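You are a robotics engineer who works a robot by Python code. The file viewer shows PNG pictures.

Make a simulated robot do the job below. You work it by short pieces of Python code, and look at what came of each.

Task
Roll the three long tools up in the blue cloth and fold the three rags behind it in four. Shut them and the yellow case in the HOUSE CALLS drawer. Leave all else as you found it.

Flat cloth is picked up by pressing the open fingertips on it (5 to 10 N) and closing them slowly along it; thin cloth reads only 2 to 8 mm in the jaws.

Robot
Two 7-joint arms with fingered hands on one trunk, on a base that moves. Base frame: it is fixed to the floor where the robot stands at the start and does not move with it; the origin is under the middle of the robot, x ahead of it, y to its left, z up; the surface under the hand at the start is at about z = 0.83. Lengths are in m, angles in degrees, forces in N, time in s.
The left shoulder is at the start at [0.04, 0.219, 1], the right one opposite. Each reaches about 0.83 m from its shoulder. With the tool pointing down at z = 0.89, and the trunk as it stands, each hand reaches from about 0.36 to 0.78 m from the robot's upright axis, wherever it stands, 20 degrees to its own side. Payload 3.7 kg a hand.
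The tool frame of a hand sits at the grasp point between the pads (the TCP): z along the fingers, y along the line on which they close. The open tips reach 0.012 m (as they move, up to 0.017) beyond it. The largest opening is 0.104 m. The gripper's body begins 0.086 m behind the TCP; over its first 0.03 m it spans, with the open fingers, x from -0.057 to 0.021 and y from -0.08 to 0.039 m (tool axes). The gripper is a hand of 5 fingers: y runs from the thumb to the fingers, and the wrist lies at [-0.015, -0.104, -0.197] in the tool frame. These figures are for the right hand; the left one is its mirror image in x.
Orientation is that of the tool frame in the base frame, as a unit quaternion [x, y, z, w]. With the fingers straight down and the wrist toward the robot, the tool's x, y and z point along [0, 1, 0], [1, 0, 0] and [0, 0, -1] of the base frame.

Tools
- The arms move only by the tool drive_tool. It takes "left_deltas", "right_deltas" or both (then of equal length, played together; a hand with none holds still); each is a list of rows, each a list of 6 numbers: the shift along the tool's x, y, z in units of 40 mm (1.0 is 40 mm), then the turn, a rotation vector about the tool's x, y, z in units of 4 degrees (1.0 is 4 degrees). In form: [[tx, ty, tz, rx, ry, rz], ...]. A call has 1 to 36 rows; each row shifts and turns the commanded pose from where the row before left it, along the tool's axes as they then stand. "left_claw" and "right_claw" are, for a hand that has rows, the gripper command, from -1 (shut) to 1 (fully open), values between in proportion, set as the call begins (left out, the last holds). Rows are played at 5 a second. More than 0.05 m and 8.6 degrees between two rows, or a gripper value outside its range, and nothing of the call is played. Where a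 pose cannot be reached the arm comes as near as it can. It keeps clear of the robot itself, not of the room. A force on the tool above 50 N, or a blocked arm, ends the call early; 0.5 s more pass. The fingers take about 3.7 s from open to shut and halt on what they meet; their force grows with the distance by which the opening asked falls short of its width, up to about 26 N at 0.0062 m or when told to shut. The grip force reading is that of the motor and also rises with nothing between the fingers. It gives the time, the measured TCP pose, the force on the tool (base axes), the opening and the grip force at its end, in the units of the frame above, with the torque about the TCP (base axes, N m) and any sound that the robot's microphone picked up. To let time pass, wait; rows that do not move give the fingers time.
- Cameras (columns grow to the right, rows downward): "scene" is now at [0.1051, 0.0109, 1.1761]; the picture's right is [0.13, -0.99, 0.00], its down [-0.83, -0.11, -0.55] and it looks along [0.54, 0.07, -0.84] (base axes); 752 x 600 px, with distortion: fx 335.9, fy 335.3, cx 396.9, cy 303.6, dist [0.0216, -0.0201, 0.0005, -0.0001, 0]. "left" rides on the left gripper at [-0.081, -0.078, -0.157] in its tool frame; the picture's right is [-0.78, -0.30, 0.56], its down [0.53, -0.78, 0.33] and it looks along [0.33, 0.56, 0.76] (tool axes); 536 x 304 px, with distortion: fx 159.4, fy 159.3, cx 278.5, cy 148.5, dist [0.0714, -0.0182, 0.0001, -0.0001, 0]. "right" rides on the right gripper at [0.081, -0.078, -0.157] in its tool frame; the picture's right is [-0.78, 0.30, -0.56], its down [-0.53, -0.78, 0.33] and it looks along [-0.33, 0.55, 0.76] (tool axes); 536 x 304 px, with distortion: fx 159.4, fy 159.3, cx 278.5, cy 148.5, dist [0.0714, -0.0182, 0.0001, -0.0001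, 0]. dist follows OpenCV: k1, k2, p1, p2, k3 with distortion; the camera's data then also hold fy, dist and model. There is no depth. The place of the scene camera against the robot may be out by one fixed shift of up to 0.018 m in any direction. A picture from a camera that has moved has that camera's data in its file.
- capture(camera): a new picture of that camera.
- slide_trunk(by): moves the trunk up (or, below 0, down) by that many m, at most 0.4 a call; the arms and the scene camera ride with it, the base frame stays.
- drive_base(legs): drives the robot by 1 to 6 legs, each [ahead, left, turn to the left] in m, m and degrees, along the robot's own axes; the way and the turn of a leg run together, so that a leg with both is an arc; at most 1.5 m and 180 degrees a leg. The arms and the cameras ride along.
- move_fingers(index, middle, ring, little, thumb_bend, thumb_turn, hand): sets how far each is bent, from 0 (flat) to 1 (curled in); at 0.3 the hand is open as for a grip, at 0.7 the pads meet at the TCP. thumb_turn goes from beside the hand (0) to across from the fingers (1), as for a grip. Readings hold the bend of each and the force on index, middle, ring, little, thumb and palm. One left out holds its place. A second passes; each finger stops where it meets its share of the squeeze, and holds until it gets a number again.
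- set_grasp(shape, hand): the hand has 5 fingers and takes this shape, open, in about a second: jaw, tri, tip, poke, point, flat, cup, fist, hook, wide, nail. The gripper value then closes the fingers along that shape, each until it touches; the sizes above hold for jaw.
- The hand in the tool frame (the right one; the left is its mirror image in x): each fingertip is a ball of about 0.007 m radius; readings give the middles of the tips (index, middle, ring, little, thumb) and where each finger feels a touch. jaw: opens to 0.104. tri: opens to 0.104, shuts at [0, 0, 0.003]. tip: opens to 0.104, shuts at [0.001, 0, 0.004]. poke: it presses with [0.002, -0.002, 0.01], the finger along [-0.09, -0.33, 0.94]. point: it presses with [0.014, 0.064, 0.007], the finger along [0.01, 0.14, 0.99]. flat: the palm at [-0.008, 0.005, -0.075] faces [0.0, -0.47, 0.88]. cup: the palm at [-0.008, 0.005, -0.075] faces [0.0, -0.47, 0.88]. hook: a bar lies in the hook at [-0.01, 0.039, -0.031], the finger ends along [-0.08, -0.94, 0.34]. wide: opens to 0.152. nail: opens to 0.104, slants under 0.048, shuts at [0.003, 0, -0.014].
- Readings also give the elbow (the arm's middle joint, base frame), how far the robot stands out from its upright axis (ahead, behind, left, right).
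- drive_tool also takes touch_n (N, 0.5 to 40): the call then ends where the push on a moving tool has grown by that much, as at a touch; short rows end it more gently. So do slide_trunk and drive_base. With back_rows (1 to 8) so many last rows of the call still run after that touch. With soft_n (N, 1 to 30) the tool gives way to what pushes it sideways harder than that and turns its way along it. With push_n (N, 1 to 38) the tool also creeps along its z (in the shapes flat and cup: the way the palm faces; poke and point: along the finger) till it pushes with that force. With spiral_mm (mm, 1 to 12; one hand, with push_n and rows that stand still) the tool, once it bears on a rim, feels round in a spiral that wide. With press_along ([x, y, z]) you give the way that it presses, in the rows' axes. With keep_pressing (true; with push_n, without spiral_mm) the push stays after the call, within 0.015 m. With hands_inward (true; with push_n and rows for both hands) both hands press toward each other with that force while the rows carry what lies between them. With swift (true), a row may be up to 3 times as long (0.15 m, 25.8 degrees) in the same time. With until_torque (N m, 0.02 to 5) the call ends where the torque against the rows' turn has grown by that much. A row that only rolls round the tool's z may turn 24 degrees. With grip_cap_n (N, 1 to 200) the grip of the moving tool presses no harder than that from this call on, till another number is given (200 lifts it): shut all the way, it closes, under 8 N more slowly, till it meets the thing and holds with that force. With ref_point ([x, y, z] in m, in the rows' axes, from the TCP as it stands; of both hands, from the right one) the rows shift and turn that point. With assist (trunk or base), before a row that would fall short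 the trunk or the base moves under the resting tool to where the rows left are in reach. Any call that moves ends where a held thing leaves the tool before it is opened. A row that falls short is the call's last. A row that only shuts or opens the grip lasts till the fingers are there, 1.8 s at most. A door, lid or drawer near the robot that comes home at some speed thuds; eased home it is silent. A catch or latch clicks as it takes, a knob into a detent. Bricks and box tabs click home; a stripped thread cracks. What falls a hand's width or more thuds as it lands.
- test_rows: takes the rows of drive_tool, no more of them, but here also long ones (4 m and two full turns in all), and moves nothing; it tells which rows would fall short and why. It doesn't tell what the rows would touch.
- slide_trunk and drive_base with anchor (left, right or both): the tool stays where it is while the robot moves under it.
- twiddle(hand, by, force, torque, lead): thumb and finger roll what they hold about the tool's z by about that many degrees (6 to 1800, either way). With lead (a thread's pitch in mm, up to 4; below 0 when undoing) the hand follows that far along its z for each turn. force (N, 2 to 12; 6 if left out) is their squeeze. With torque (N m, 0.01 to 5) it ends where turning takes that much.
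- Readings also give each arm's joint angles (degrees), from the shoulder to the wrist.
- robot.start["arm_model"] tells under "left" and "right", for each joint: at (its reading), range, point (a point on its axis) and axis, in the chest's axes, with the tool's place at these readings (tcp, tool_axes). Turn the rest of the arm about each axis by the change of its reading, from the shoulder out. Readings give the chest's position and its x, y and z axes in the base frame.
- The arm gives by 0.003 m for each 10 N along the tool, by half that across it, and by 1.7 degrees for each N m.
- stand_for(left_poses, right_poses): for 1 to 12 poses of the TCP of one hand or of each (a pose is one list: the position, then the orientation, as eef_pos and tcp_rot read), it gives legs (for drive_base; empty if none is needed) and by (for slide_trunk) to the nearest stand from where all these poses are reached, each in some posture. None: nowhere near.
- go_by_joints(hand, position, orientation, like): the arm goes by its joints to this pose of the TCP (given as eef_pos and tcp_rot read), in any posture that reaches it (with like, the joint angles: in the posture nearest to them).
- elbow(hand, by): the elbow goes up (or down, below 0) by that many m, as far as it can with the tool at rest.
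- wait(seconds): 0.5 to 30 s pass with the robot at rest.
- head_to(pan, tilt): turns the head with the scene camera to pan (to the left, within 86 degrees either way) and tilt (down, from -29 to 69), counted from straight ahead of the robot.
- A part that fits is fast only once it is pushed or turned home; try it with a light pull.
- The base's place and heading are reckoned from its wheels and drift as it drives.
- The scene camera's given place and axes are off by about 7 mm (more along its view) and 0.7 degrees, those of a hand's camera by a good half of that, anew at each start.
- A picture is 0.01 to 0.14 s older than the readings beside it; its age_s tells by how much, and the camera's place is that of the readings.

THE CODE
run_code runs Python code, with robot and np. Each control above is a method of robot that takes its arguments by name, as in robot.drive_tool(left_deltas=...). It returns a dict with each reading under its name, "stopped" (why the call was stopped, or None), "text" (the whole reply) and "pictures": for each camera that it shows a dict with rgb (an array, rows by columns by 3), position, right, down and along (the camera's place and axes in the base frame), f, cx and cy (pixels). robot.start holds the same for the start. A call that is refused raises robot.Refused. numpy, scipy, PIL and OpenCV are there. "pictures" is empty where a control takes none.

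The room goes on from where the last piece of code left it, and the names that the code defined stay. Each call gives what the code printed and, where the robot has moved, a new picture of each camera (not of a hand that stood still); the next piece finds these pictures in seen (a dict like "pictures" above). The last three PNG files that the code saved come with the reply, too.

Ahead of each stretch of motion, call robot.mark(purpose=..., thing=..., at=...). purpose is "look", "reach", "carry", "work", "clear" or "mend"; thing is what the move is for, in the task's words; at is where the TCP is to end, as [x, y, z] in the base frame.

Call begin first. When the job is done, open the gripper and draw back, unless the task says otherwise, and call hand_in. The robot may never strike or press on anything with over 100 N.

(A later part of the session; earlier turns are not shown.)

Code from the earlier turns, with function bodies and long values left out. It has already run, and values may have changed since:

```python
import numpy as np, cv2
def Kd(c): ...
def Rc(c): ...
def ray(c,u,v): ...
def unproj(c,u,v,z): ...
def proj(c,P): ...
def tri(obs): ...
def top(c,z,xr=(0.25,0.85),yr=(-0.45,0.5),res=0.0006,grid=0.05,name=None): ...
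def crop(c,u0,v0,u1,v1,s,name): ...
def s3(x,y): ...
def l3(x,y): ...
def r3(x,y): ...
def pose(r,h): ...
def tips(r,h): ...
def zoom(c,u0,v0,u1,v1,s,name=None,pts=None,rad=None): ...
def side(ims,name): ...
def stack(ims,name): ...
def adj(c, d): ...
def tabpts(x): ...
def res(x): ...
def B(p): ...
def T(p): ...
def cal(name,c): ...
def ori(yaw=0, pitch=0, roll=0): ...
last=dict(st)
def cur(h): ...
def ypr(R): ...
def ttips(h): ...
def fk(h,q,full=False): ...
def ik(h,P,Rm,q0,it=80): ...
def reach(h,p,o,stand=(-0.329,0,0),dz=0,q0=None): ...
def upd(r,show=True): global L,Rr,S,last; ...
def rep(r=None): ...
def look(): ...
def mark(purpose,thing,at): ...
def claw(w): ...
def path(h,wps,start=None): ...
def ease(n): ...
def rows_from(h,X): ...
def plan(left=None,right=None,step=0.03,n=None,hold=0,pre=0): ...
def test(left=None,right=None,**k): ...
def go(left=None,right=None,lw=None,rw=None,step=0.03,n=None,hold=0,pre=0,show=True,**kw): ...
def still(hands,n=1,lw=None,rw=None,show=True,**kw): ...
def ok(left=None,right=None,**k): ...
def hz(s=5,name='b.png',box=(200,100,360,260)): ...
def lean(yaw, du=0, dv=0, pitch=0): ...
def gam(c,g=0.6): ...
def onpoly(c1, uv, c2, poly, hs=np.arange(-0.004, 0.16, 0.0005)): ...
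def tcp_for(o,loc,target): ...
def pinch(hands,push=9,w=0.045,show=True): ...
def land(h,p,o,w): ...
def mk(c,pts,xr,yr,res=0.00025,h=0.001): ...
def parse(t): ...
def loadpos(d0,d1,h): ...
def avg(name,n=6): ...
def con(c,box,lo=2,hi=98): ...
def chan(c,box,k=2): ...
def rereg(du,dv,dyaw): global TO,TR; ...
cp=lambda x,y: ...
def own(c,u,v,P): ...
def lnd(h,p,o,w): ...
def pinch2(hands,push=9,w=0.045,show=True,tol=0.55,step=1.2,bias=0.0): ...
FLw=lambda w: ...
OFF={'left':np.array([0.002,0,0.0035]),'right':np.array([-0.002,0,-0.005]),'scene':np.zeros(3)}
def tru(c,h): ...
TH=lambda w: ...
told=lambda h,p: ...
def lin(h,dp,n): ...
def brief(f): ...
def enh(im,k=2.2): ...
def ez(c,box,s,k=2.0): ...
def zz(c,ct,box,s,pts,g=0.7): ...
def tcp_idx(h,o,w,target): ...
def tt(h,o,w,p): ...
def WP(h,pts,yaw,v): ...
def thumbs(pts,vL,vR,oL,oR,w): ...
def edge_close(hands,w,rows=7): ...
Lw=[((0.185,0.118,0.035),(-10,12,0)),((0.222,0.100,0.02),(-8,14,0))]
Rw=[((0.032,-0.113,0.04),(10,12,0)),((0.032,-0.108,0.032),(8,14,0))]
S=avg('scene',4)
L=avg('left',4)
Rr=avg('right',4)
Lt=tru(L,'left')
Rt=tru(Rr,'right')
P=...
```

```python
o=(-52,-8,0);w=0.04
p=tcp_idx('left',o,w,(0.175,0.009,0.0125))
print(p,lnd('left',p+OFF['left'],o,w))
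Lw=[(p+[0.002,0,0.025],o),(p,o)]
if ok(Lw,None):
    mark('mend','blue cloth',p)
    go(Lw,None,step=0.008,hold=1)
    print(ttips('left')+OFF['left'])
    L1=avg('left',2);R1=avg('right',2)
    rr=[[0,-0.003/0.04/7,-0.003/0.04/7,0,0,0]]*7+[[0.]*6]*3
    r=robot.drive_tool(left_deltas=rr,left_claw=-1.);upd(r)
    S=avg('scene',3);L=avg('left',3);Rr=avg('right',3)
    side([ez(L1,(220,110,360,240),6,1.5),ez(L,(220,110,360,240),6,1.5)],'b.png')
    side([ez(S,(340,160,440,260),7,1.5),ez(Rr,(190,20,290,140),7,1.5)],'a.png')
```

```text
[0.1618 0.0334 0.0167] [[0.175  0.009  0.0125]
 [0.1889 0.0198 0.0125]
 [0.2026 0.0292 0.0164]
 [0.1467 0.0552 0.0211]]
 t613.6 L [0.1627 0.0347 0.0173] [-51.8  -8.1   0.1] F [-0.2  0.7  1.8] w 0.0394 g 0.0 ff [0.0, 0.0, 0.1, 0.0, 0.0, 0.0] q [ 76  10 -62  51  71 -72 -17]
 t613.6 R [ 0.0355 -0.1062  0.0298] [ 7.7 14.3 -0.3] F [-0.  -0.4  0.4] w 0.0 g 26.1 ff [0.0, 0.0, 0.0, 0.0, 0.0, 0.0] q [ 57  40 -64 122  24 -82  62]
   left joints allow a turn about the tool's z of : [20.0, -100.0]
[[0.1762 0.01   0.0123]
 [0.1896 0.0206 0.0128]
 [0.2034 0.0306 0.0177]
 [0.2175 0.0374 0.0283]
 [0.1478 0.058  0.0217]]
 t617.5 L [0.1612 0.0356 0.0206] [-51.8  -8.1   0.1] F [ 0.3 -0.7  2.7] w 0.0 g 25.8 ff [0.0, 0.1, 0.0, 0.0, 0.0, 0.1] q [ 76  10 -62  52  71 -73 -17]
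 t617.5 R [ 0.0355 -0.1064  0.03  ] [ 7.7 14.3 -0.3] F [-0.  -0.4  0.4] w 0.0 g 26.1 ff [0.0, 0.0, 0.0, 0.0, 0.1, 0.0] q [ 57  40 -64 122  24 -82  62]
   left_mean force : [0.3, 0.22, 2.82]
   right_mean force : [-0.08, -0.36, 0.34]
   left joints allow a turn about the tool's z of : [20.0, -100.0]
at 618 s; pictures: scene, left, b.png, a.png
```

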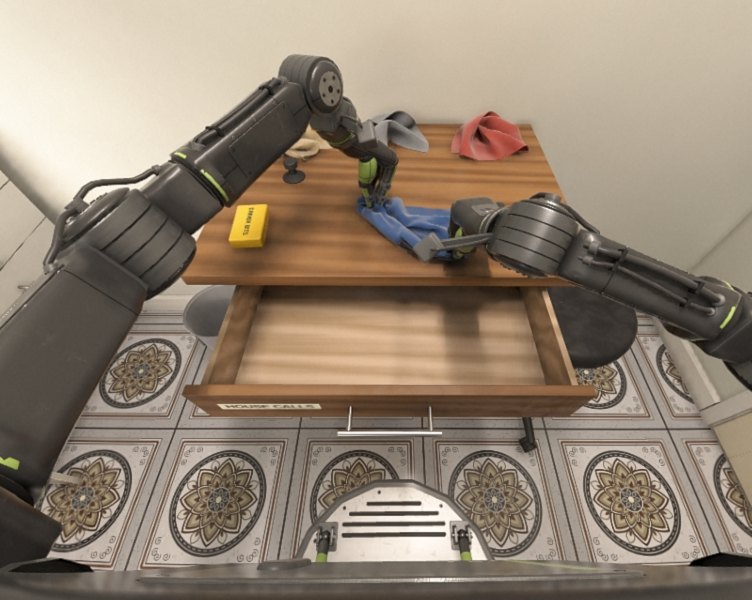

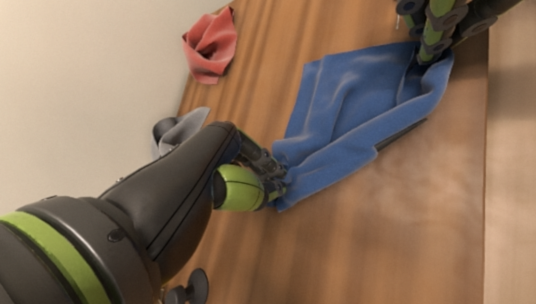

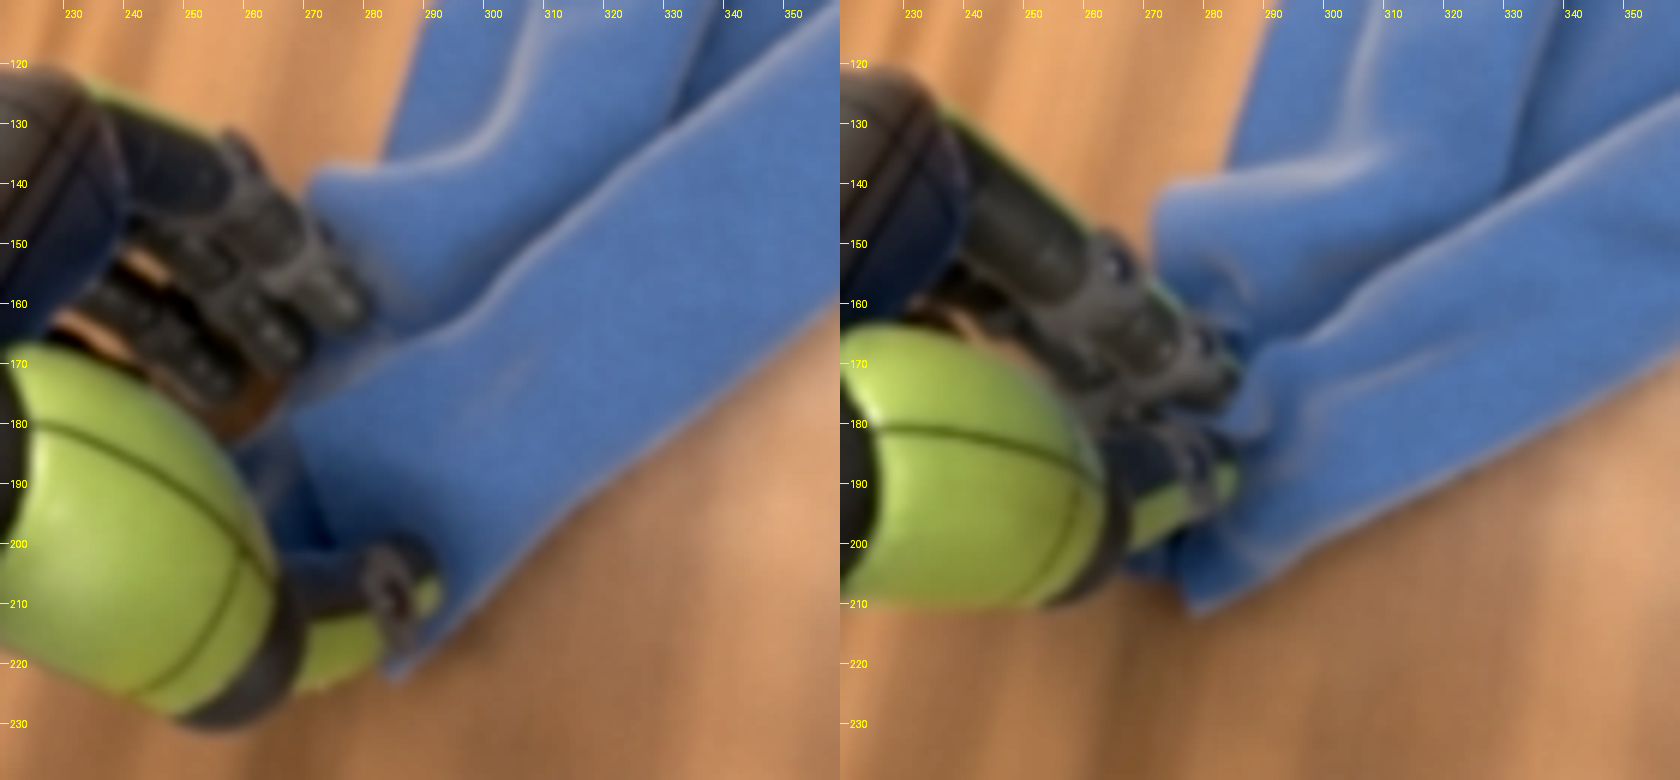

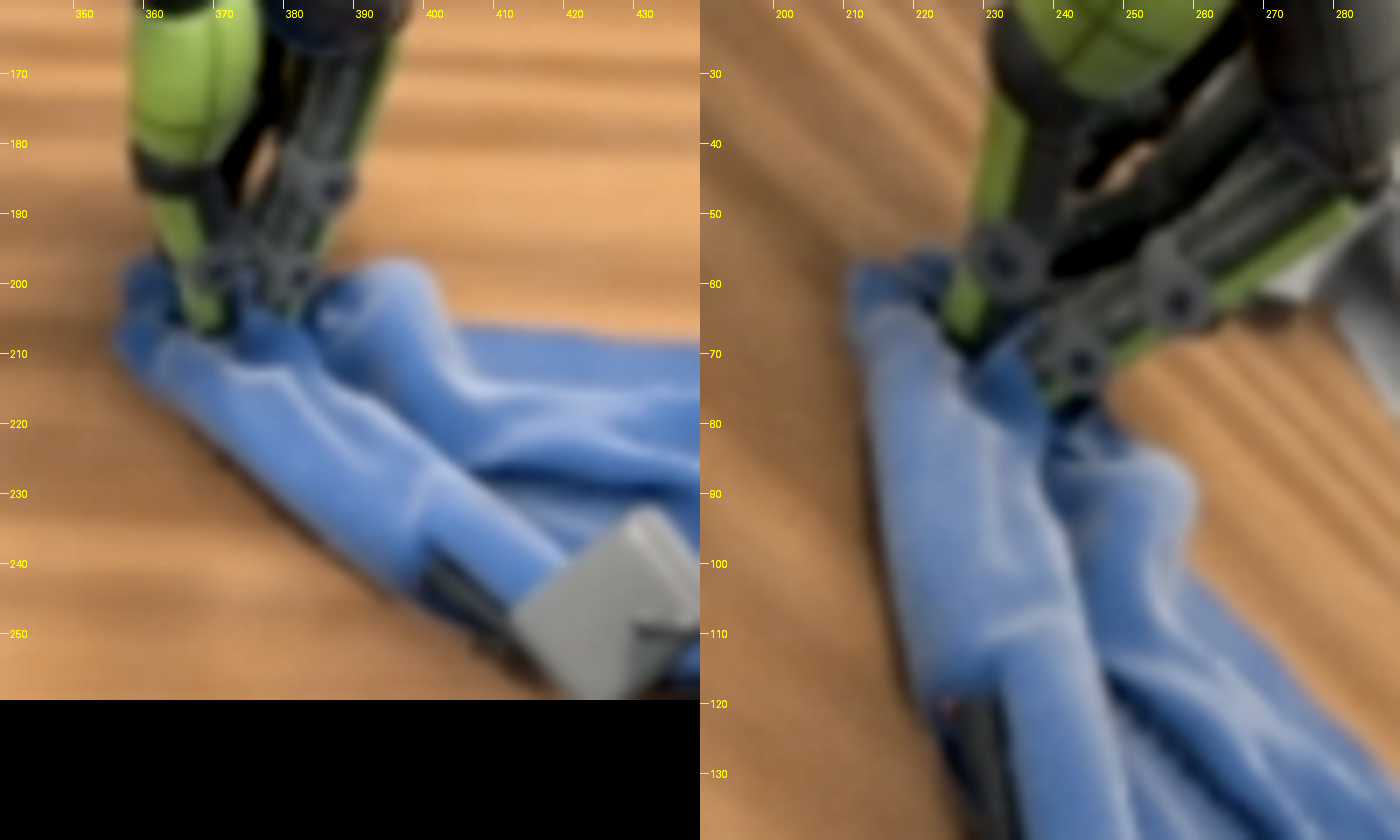

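```python
Lw=[((0.155,0.042,0.045),(-48,-3,0)),((0.125,0.068,0.06),(-35,8,0))]
mark('mend','blue cloth',Lw[-1][0])
go(Lw,None,step=0.012,hold=1)
S=avg('scene',3);L=avg('left',3);Rr=avg('right',3)
ez(S,(320,165,470,275),9,1.8).save('a.png')
side([ez(L,(250,40,536,250),3,1.5),ez(Rr,(130,0,330,200),4,1.5)],'b.png')
```

```text
t620.5 L [0.1246 0.069  0.059 ] [-34.9   7.8  -0. ] F [0.1 0.  0. ] w 0.0 g 26.0 ff [0.1, 0.0, 0.0, 0.0, 0.0, 0.1] q [ 67  30 -58  90  57 -65  17]
 t620.5 R [ 0.0357 -0.1058  0.0299] [ 7.7 14.3 -0.3] F [ 0.2 -0.3  0.1] w 0.0 g 25.9 ff [0.1, 0.0, 0.0, 0.1, 0.0, 0.1] q [ 57  40 -64 122  24 -82  62]
   left joints allow a turn about the tool's z of : [90.0, -150.0]
at 621 s; pictures: scene, left, a.png, b.png
```

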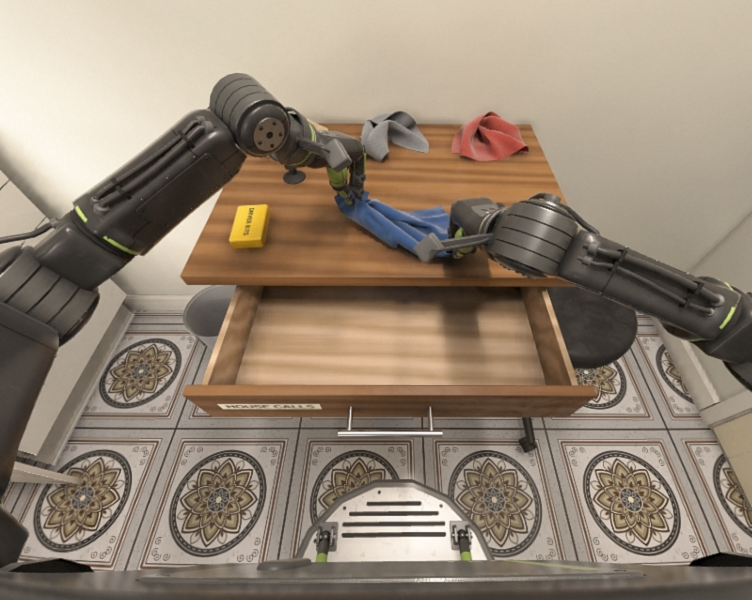

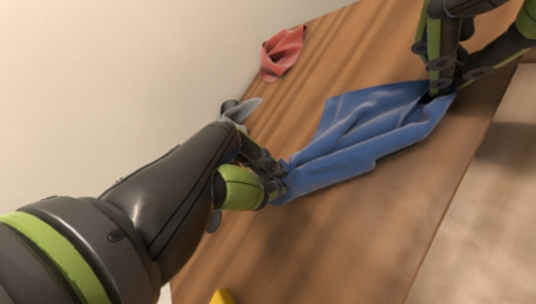

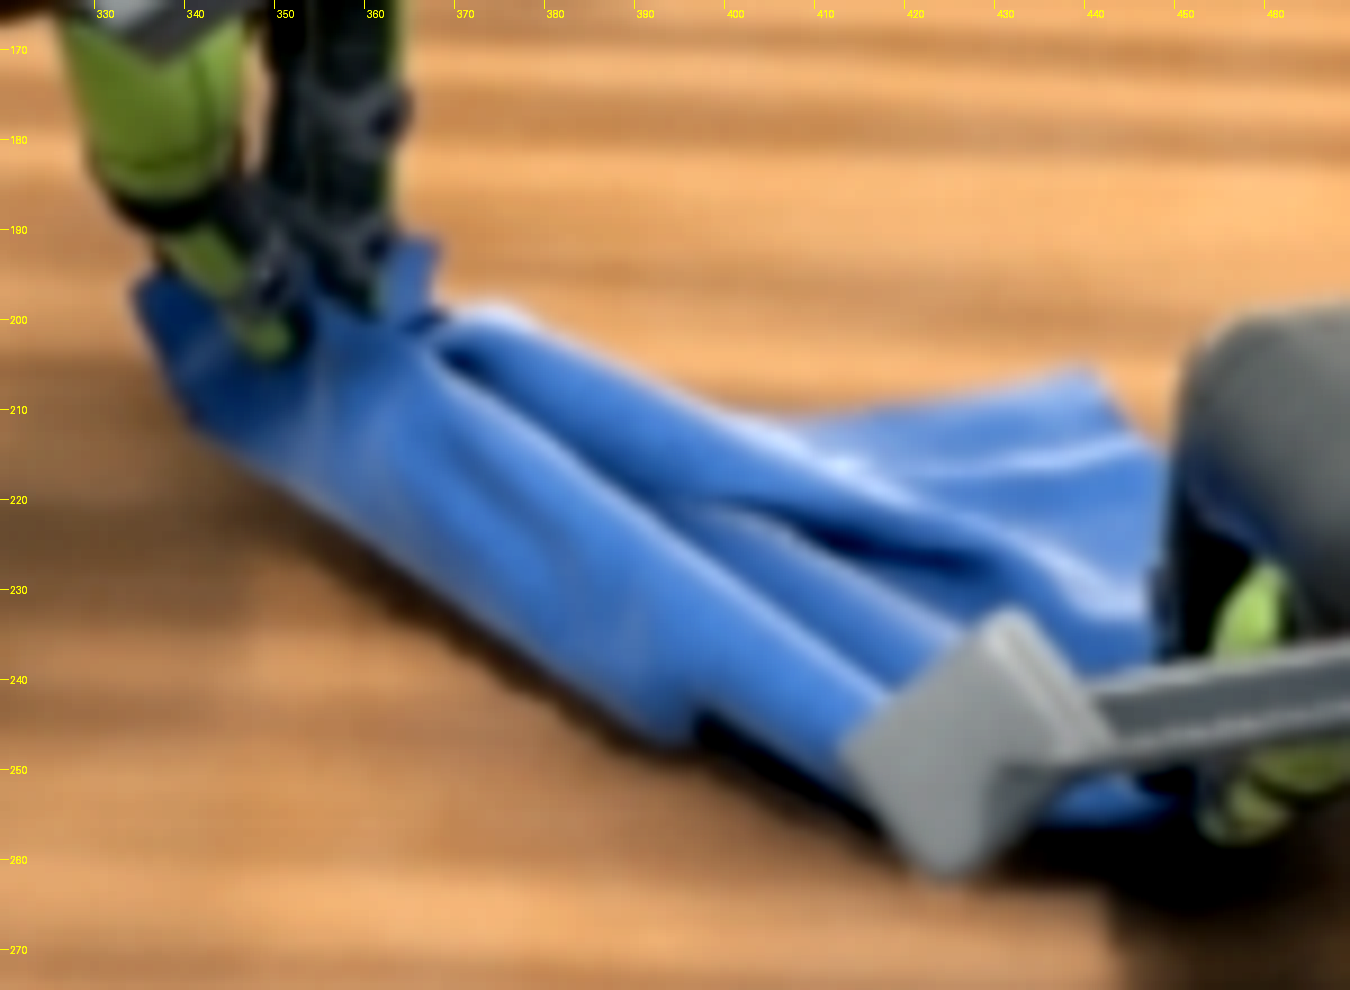

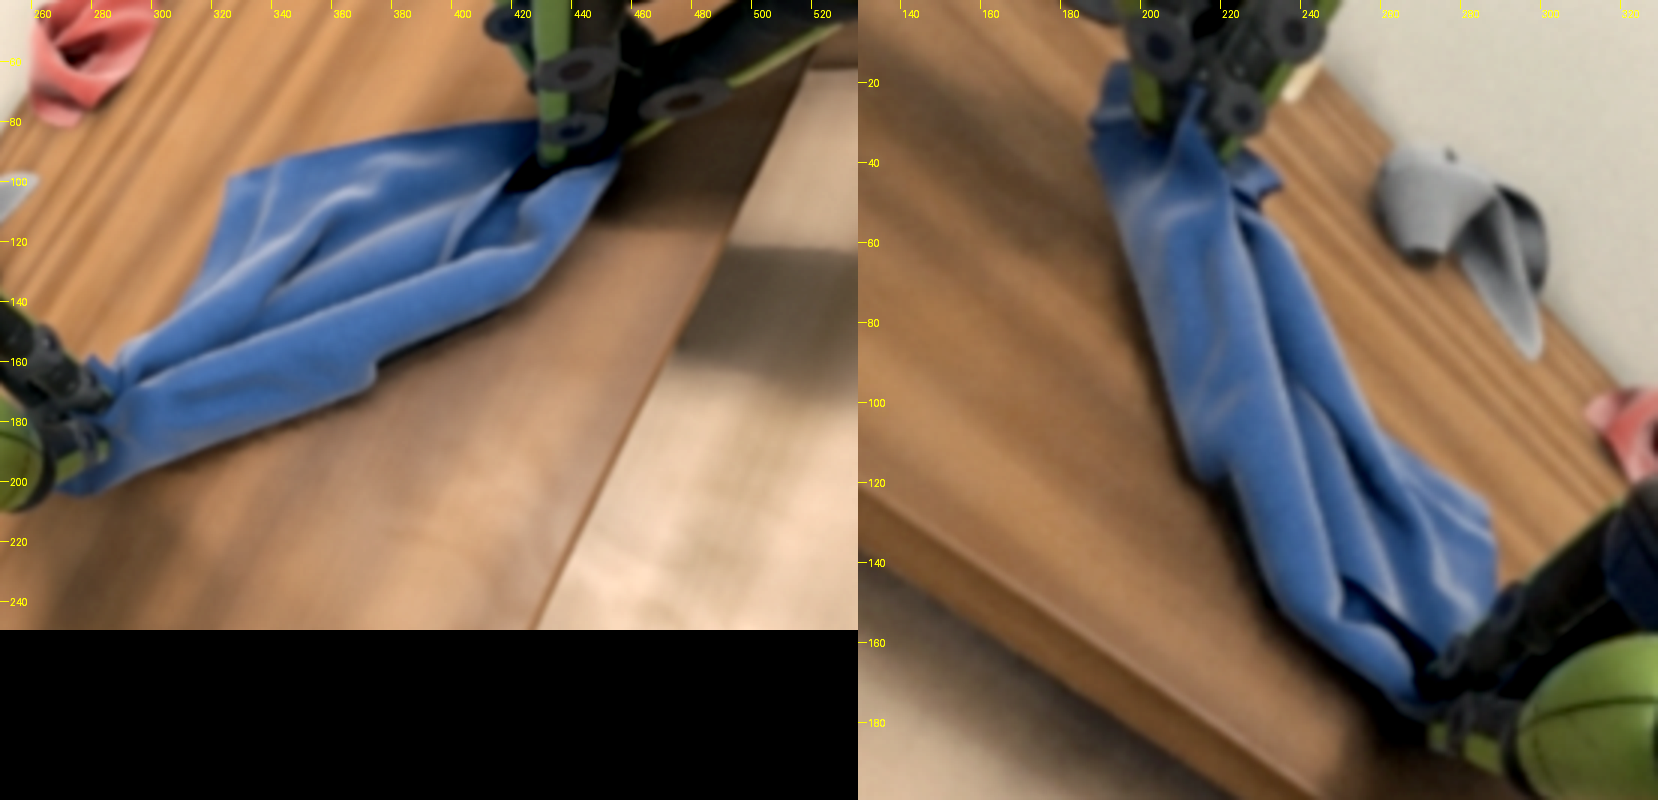

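```python
Lw=[((0.135,0.07,0.026),(-35,8,0))]
mark('mend','blue cloth',Lw[-1][0])
go(Lw,None,step=0.012,show=False)
still(['left'],n=5,lw=0.035,show=False)
Lw=[((0.135,0.075,0.06),(-35,8,0)),((0.10,0.17,0.10),(-35,15,0))]
Rw=[((0.036,-0.104,0.05),(8,14,0)),((0.04,-0.09,0.10),(8,16,0)),((0.045,-0.08,0.135),(8,18,0))]
mark('mend','blue cloth',Rw[-1][0])
go(Lw,Rw,step=0.012,hold=2)
S=avg('scene',3);L=avg('left',3);Rr=avg('right',3)
ez(S,(320,165,490,285),8,1.8).save('a.png')
side([ez(L,(250,0,536,250),3,1.5),ez(Rr,(130,40,350,260),4,1.5)],'b.png')
```

```text
t627.5 L [0.1012 0.1709 0.0996] [-35.1  14.9  -0.2] F [0.1 0.8 0.3] w 0.0354 g 0.0 ff [0.0, 0.0, 0.0, 0.1, 0.0, 0.1] q [ 63  48 -50 101  68 -60   9]
 t627.5 R [ 0.0446 -0.0797  0.1353] [ 8.1 17.9  0.1] F [ 0.1 -0.3 -0.2] w 0.0 g 26.8 ff [0.0, 0.0, 0.1, 0.0, 0.0, 0.1] q [ 70  33 -59 121  33 -92  61]
   left_mean force : [0.14, 0.83, 0.22]
   right_mean force : [0.06, -0.27, -0.19]
   left joints allow a turn about the tool's z of : [160.0, -170.0]
   right joints allow a turn about the tool's z of : [100.0, -230.0]
at 628 s; pictures: scene, right, left, a.png, b.png
```

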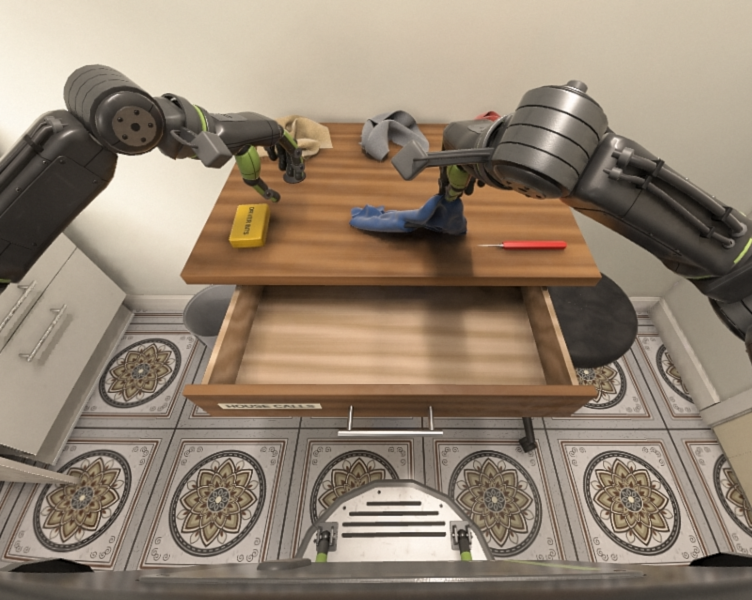

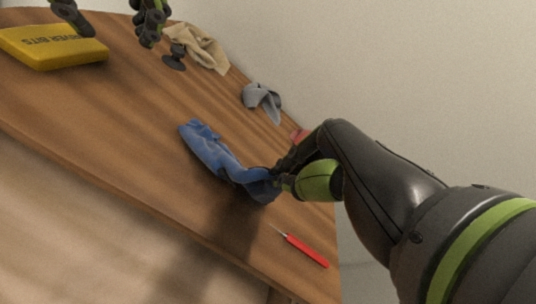

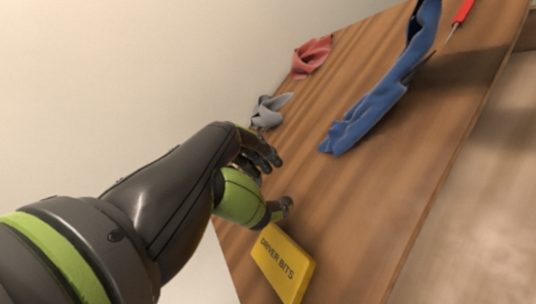

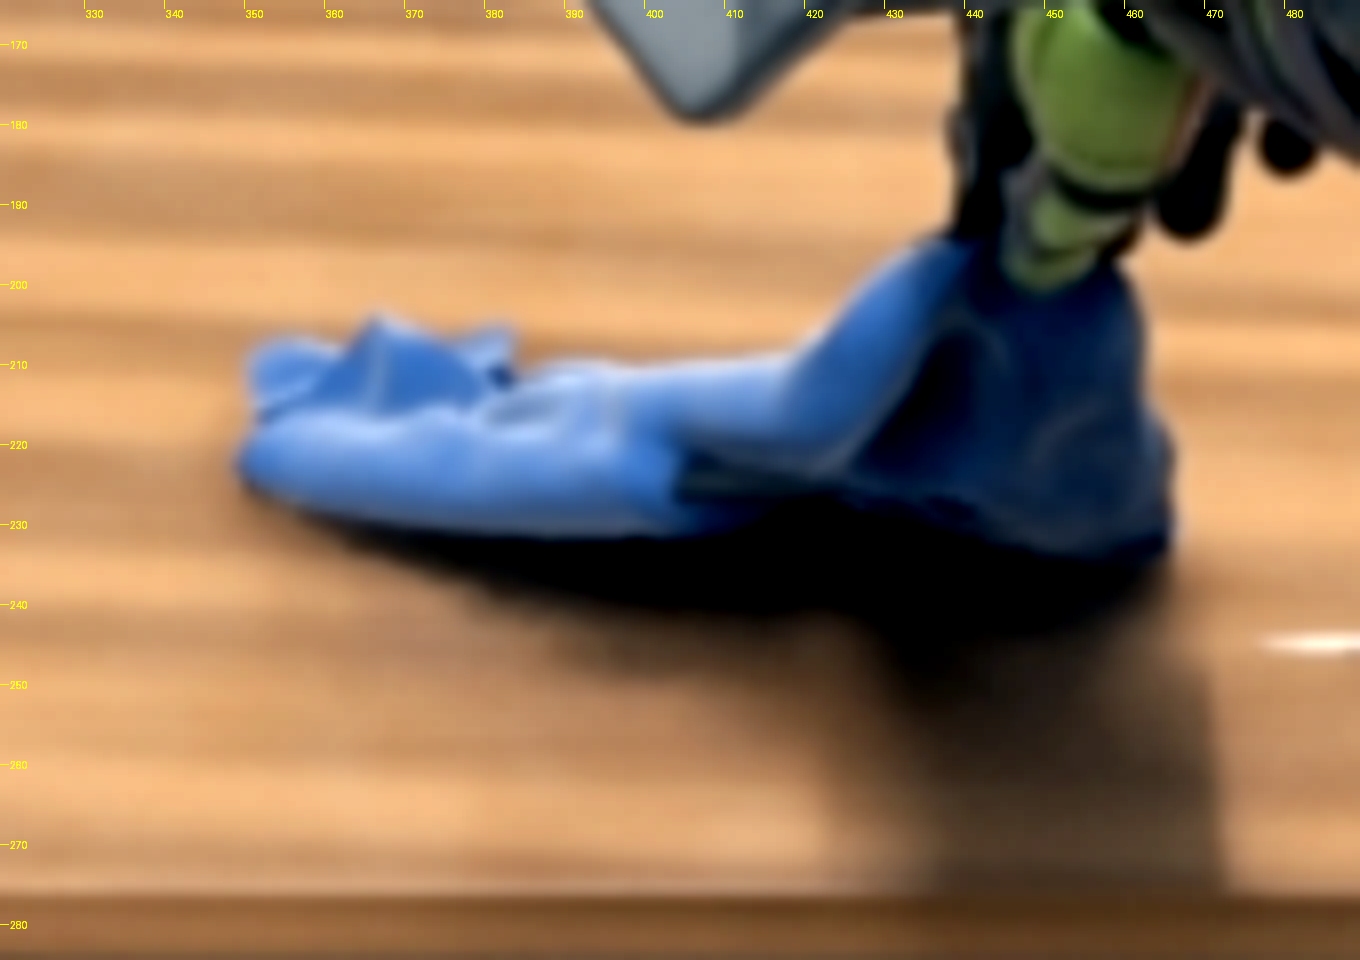

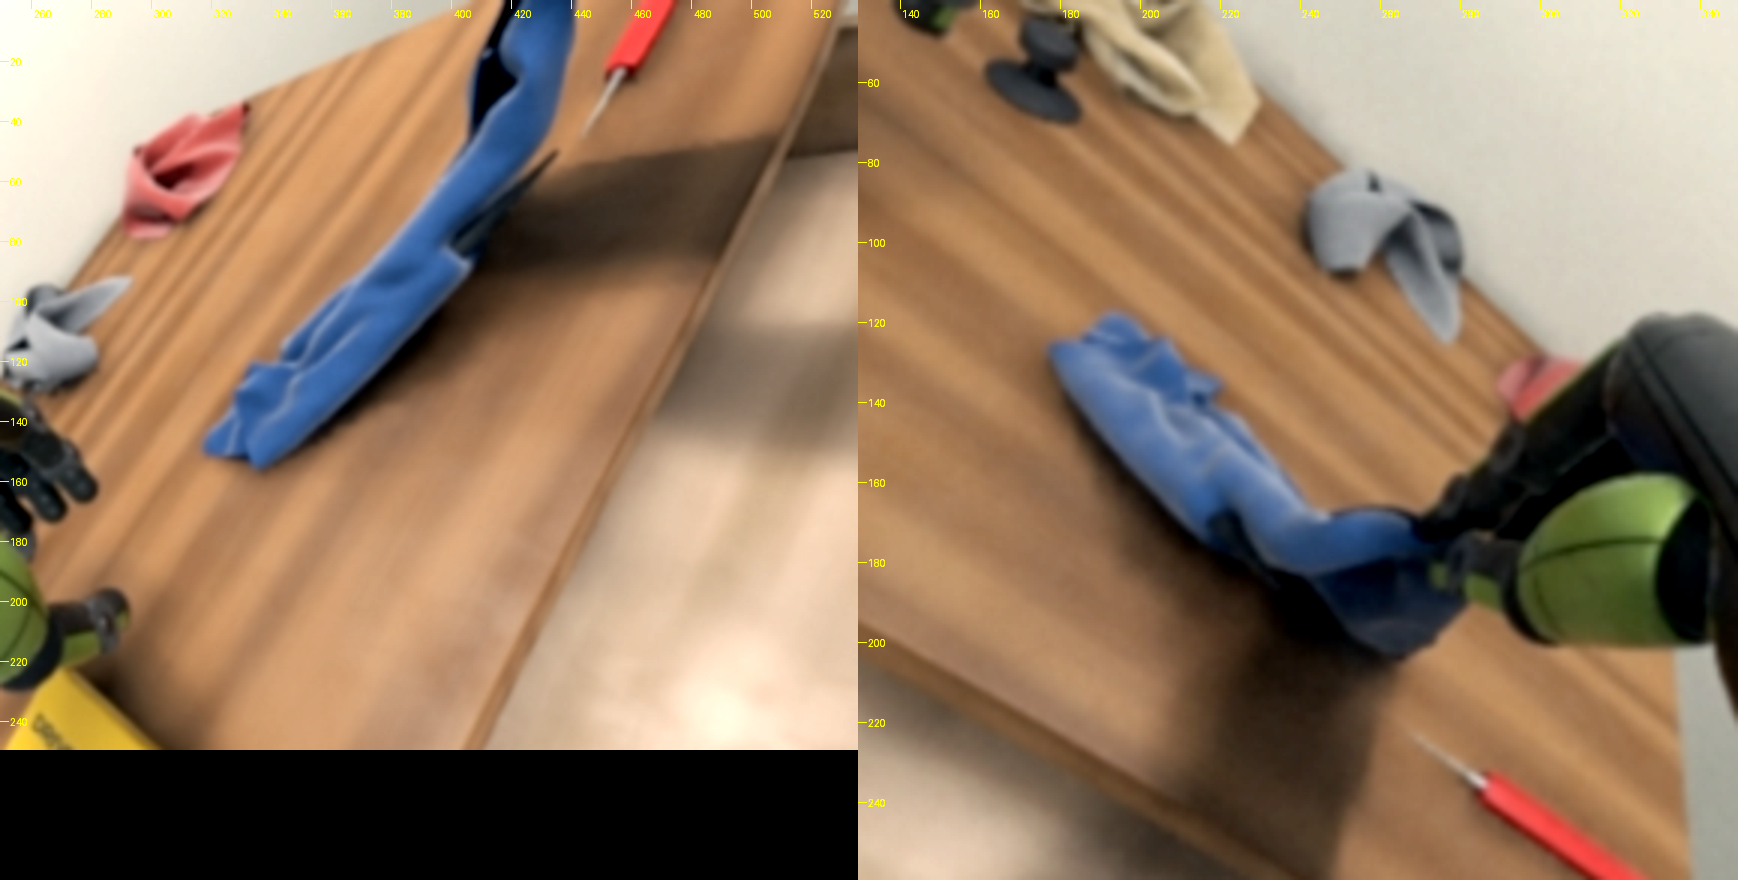

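```python
S=avg('scene',8);L=avg('left',8);Rr=avg('right',8)
Lt=tru(L,'left');Rt=tru(Rr,'right')
side([enh(zoom(gam(S,0.7),345,195,400,240,12),2.2),enh(zoom(gam(L,0.7),310,95,370,162,9),2.2),enh(zoom(gam(Rr,0.7),172,110,235,165,10),2.2)],'a.png')
P={'B_L':[(S,366.5,204),(Lt,332,121),(Rt,207,125)],'A_L':[(S,383,205.5),(Rt,220,135)],'fold':[(S,349.5,222),(Lt,337,155),(Rt,177,126)]}
for k,v in P.items(): print(k,tri(v))
print(last['t'])
```

```text
B_L (array([0.1299, 0.0429, 0.0462]), [0.0034, 0.0033, 0.0022])
A_L (array([0.1496, 0.0173, 0.0252]), [0.0, 0.0])
fold (array([0.1198, 0.0793, 0.0091]), [0.0016, 0.0022, 0.0006])
627.5
at 630 s; pictures: a.png
```

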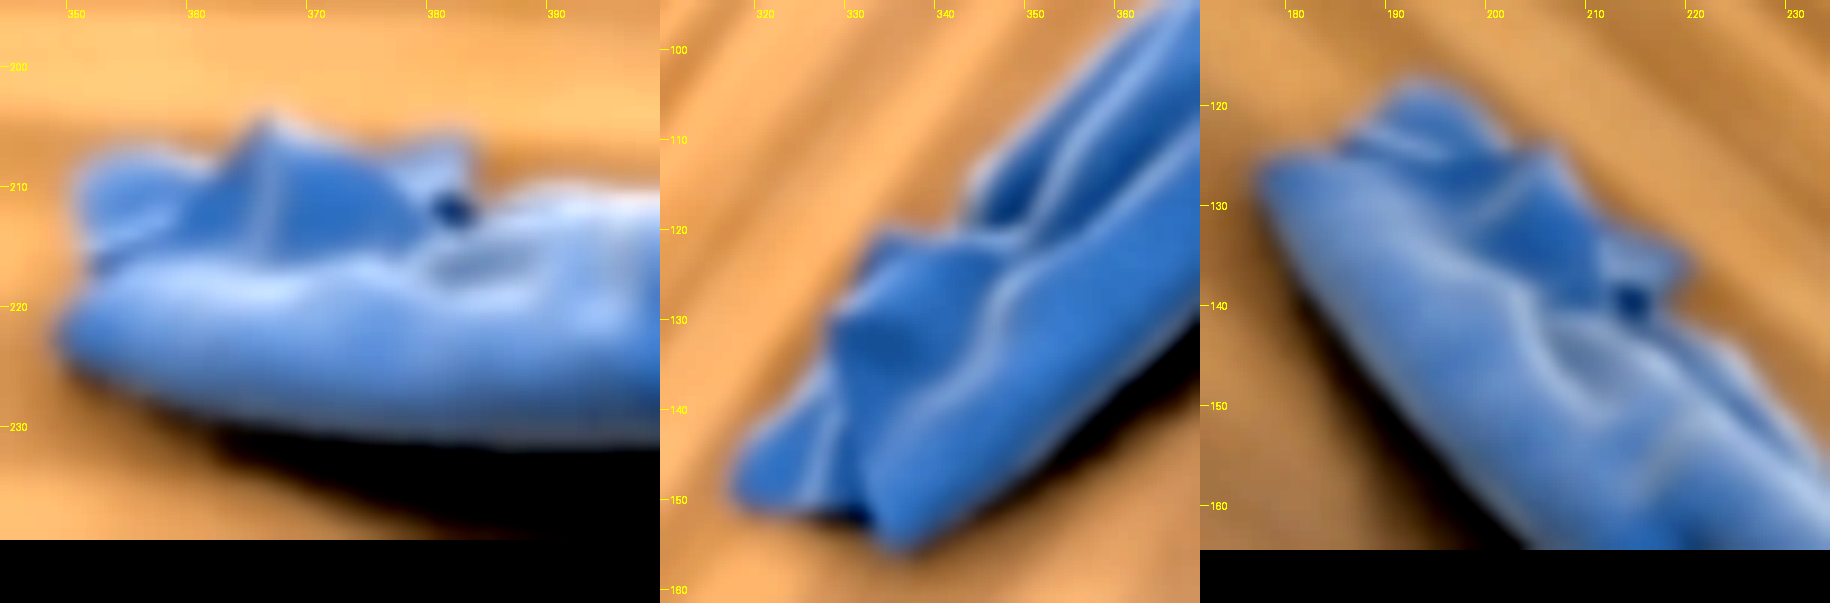

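```python
BL=tri([(S,366.5,204),(Lt,329,129.5),(Rt,207,125)]);print(BL,tri([(S,383,205.5),(Lt,334,121),(Rt,220,135)]))
o=(-18,0,0);w=0.028
c=BL[0]+np.array([-0.003,-0.001,-0.005])
p=told('left',c)
Lw=[(p+[-0.005,0.03,0.045],(-25,6,0)),(p+[0,0,0.02],o)]
mark('mend','blue cloth',p)
go(Lw,None,lw=w,step=0.02,hold=1)
S=avg('scene',3);L=avg('left',3);Rr=avg('right',3)
print(ttips('left')+OFF['left'])
side([ez(S,(340,170,410,240),9,1.8),ez(L,(240,130,340,230),6,1.8),ez(Rr,(165,80,245,170),7,1.8)],'a.png')
```

```text
(array([0.1458, 0.0465, 0.0296]), [0.0016, 0.0012, 0.0011]) (array([0.1587, 0.0183, 0.0164]), [0.0014, 0.0014, 0.0003])
 t633.7 L [0.1407 0.0443 0.041 ] [-18.    0.3   0.2] F [-0.1  0.7  0.2] w 0.027 g 0.0 ff [0.0, 0.0, 0.1, 0.0, 0.0, 0.1] q [ 70  19 -62  81  46 -76  35]
 t633.7 R [ 0.0446 -0.081   0.1353] [ 8.1 17.9  0.1] F [ 0.1 -0.3 -0.2] w 0.0 g 25.9 ff [0.1, 0.0, 0.0, 0.0, 0.0, 0.0] q [ 70  33 -59 121  33 -92  61]
   left joints allow a turn about the tool's z of : [80.0, -100.0]
[[0.161  0.0322 0.041 ]
 [0.1665 0.0477 0.0409]
 [0.171  0.0637 0.0454]
 [0.1769 0.0774 0.0566]
 [0.1221 0.0503 0.0411]]
at 634 s; pictures: scene, left, a.png
```

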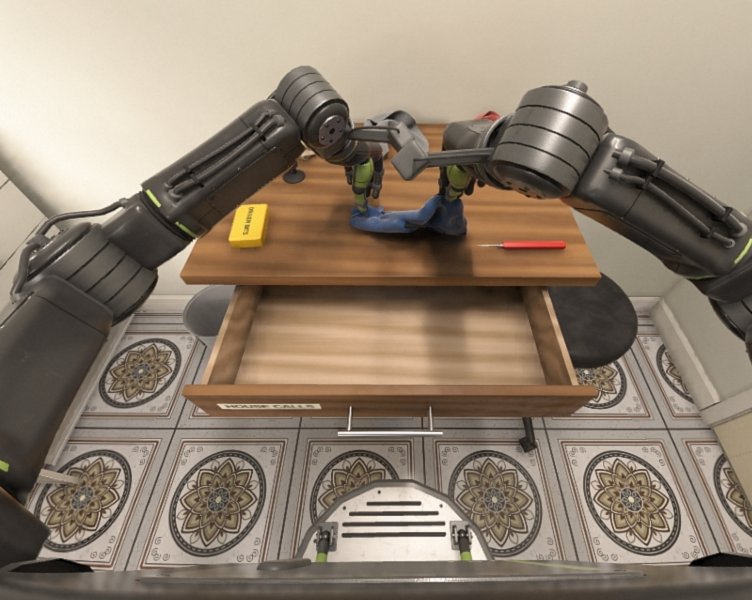

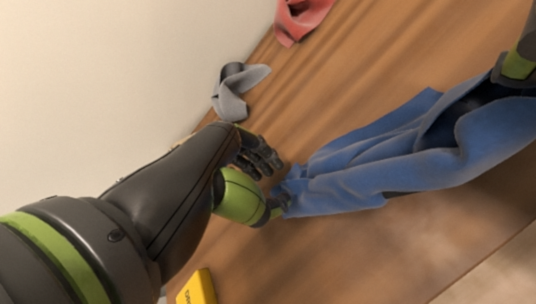

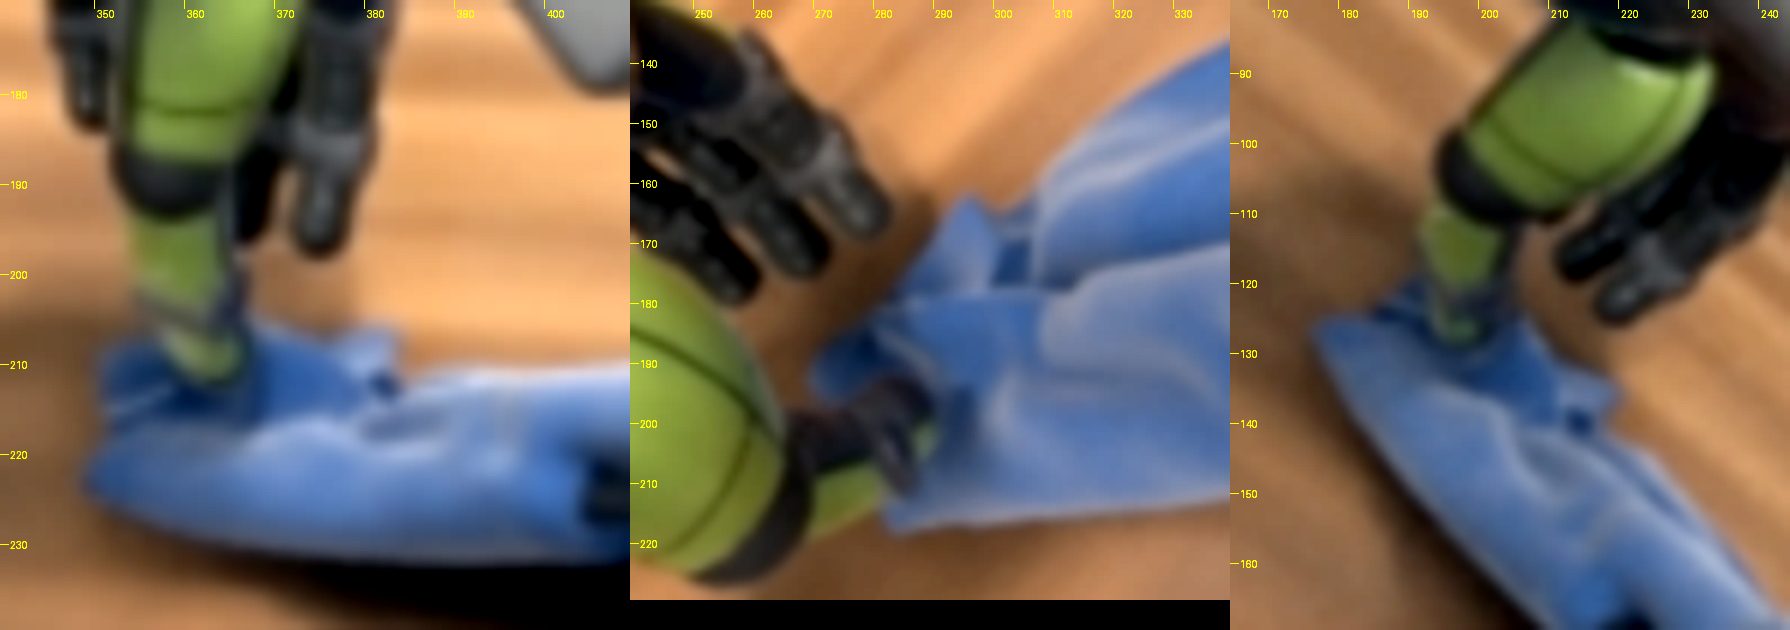

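```python
p=cur('left')[0]+np.array([0.001,-0.001,-0.0175])
mark('mend','blue cloth',p)
go([(p,o)],None,step=0.008,show=False)
still(['left'],n=7,lw=0.0,show=False)
L1=avg('left',2)
Lw=[(p+[-0.005,0.008,0.022],o),((0.09,0.085,0.06),(-14,10,0))]
Rw=[((0.04,-0.09,0.11),(8,18,0)),((0.035,-0.105,0.075),(8,18,0))]
mark('mend','blue cloth',Lw[-1][0])
go(Lw,Rw,step=0.012,hold=1)
S=avg('scene',3);L=avg('left',3);Rr=avg('right',3)
ez(S,(320,165,490,285),8,1.8).save('a.png')
side([ez(L1,(240,130,340,230),5,1.8),ez(L,(250,50,500,250),3,1.5),ez(Rr,(110,0,310,220),3,1.5)],'b.png')
```

```text
t640.4 L [0.09   0.0857 0.0607] [-14.2  10.1  -0.1] F [-0.   0.7  0.1] w 0.0 g 3.2 ff [0.0, 0.0, 0.0, 0.0, 0.0, 0.1] q [ 64  33 -60 106  37 -78  48]
 t640.4 R [ 0.0346 -0.1042  0.0746] [ 7.9 17.9  0.1] F [-0.  -0.3 -0.1] w 0.0 g 25.8 ff [0.1, 0.1, 0.1, 0.1, 0.0, 0.0] q [ 60  40 -61 125  26 -85  62]
   left joints allow a turn about the tool's z of : [190.0, -140.0]
   right joints allow a turn about the tool's z of : [40.0, -230.0]
at 640 s; pictures: scene, right, left, a.png, b.png
```

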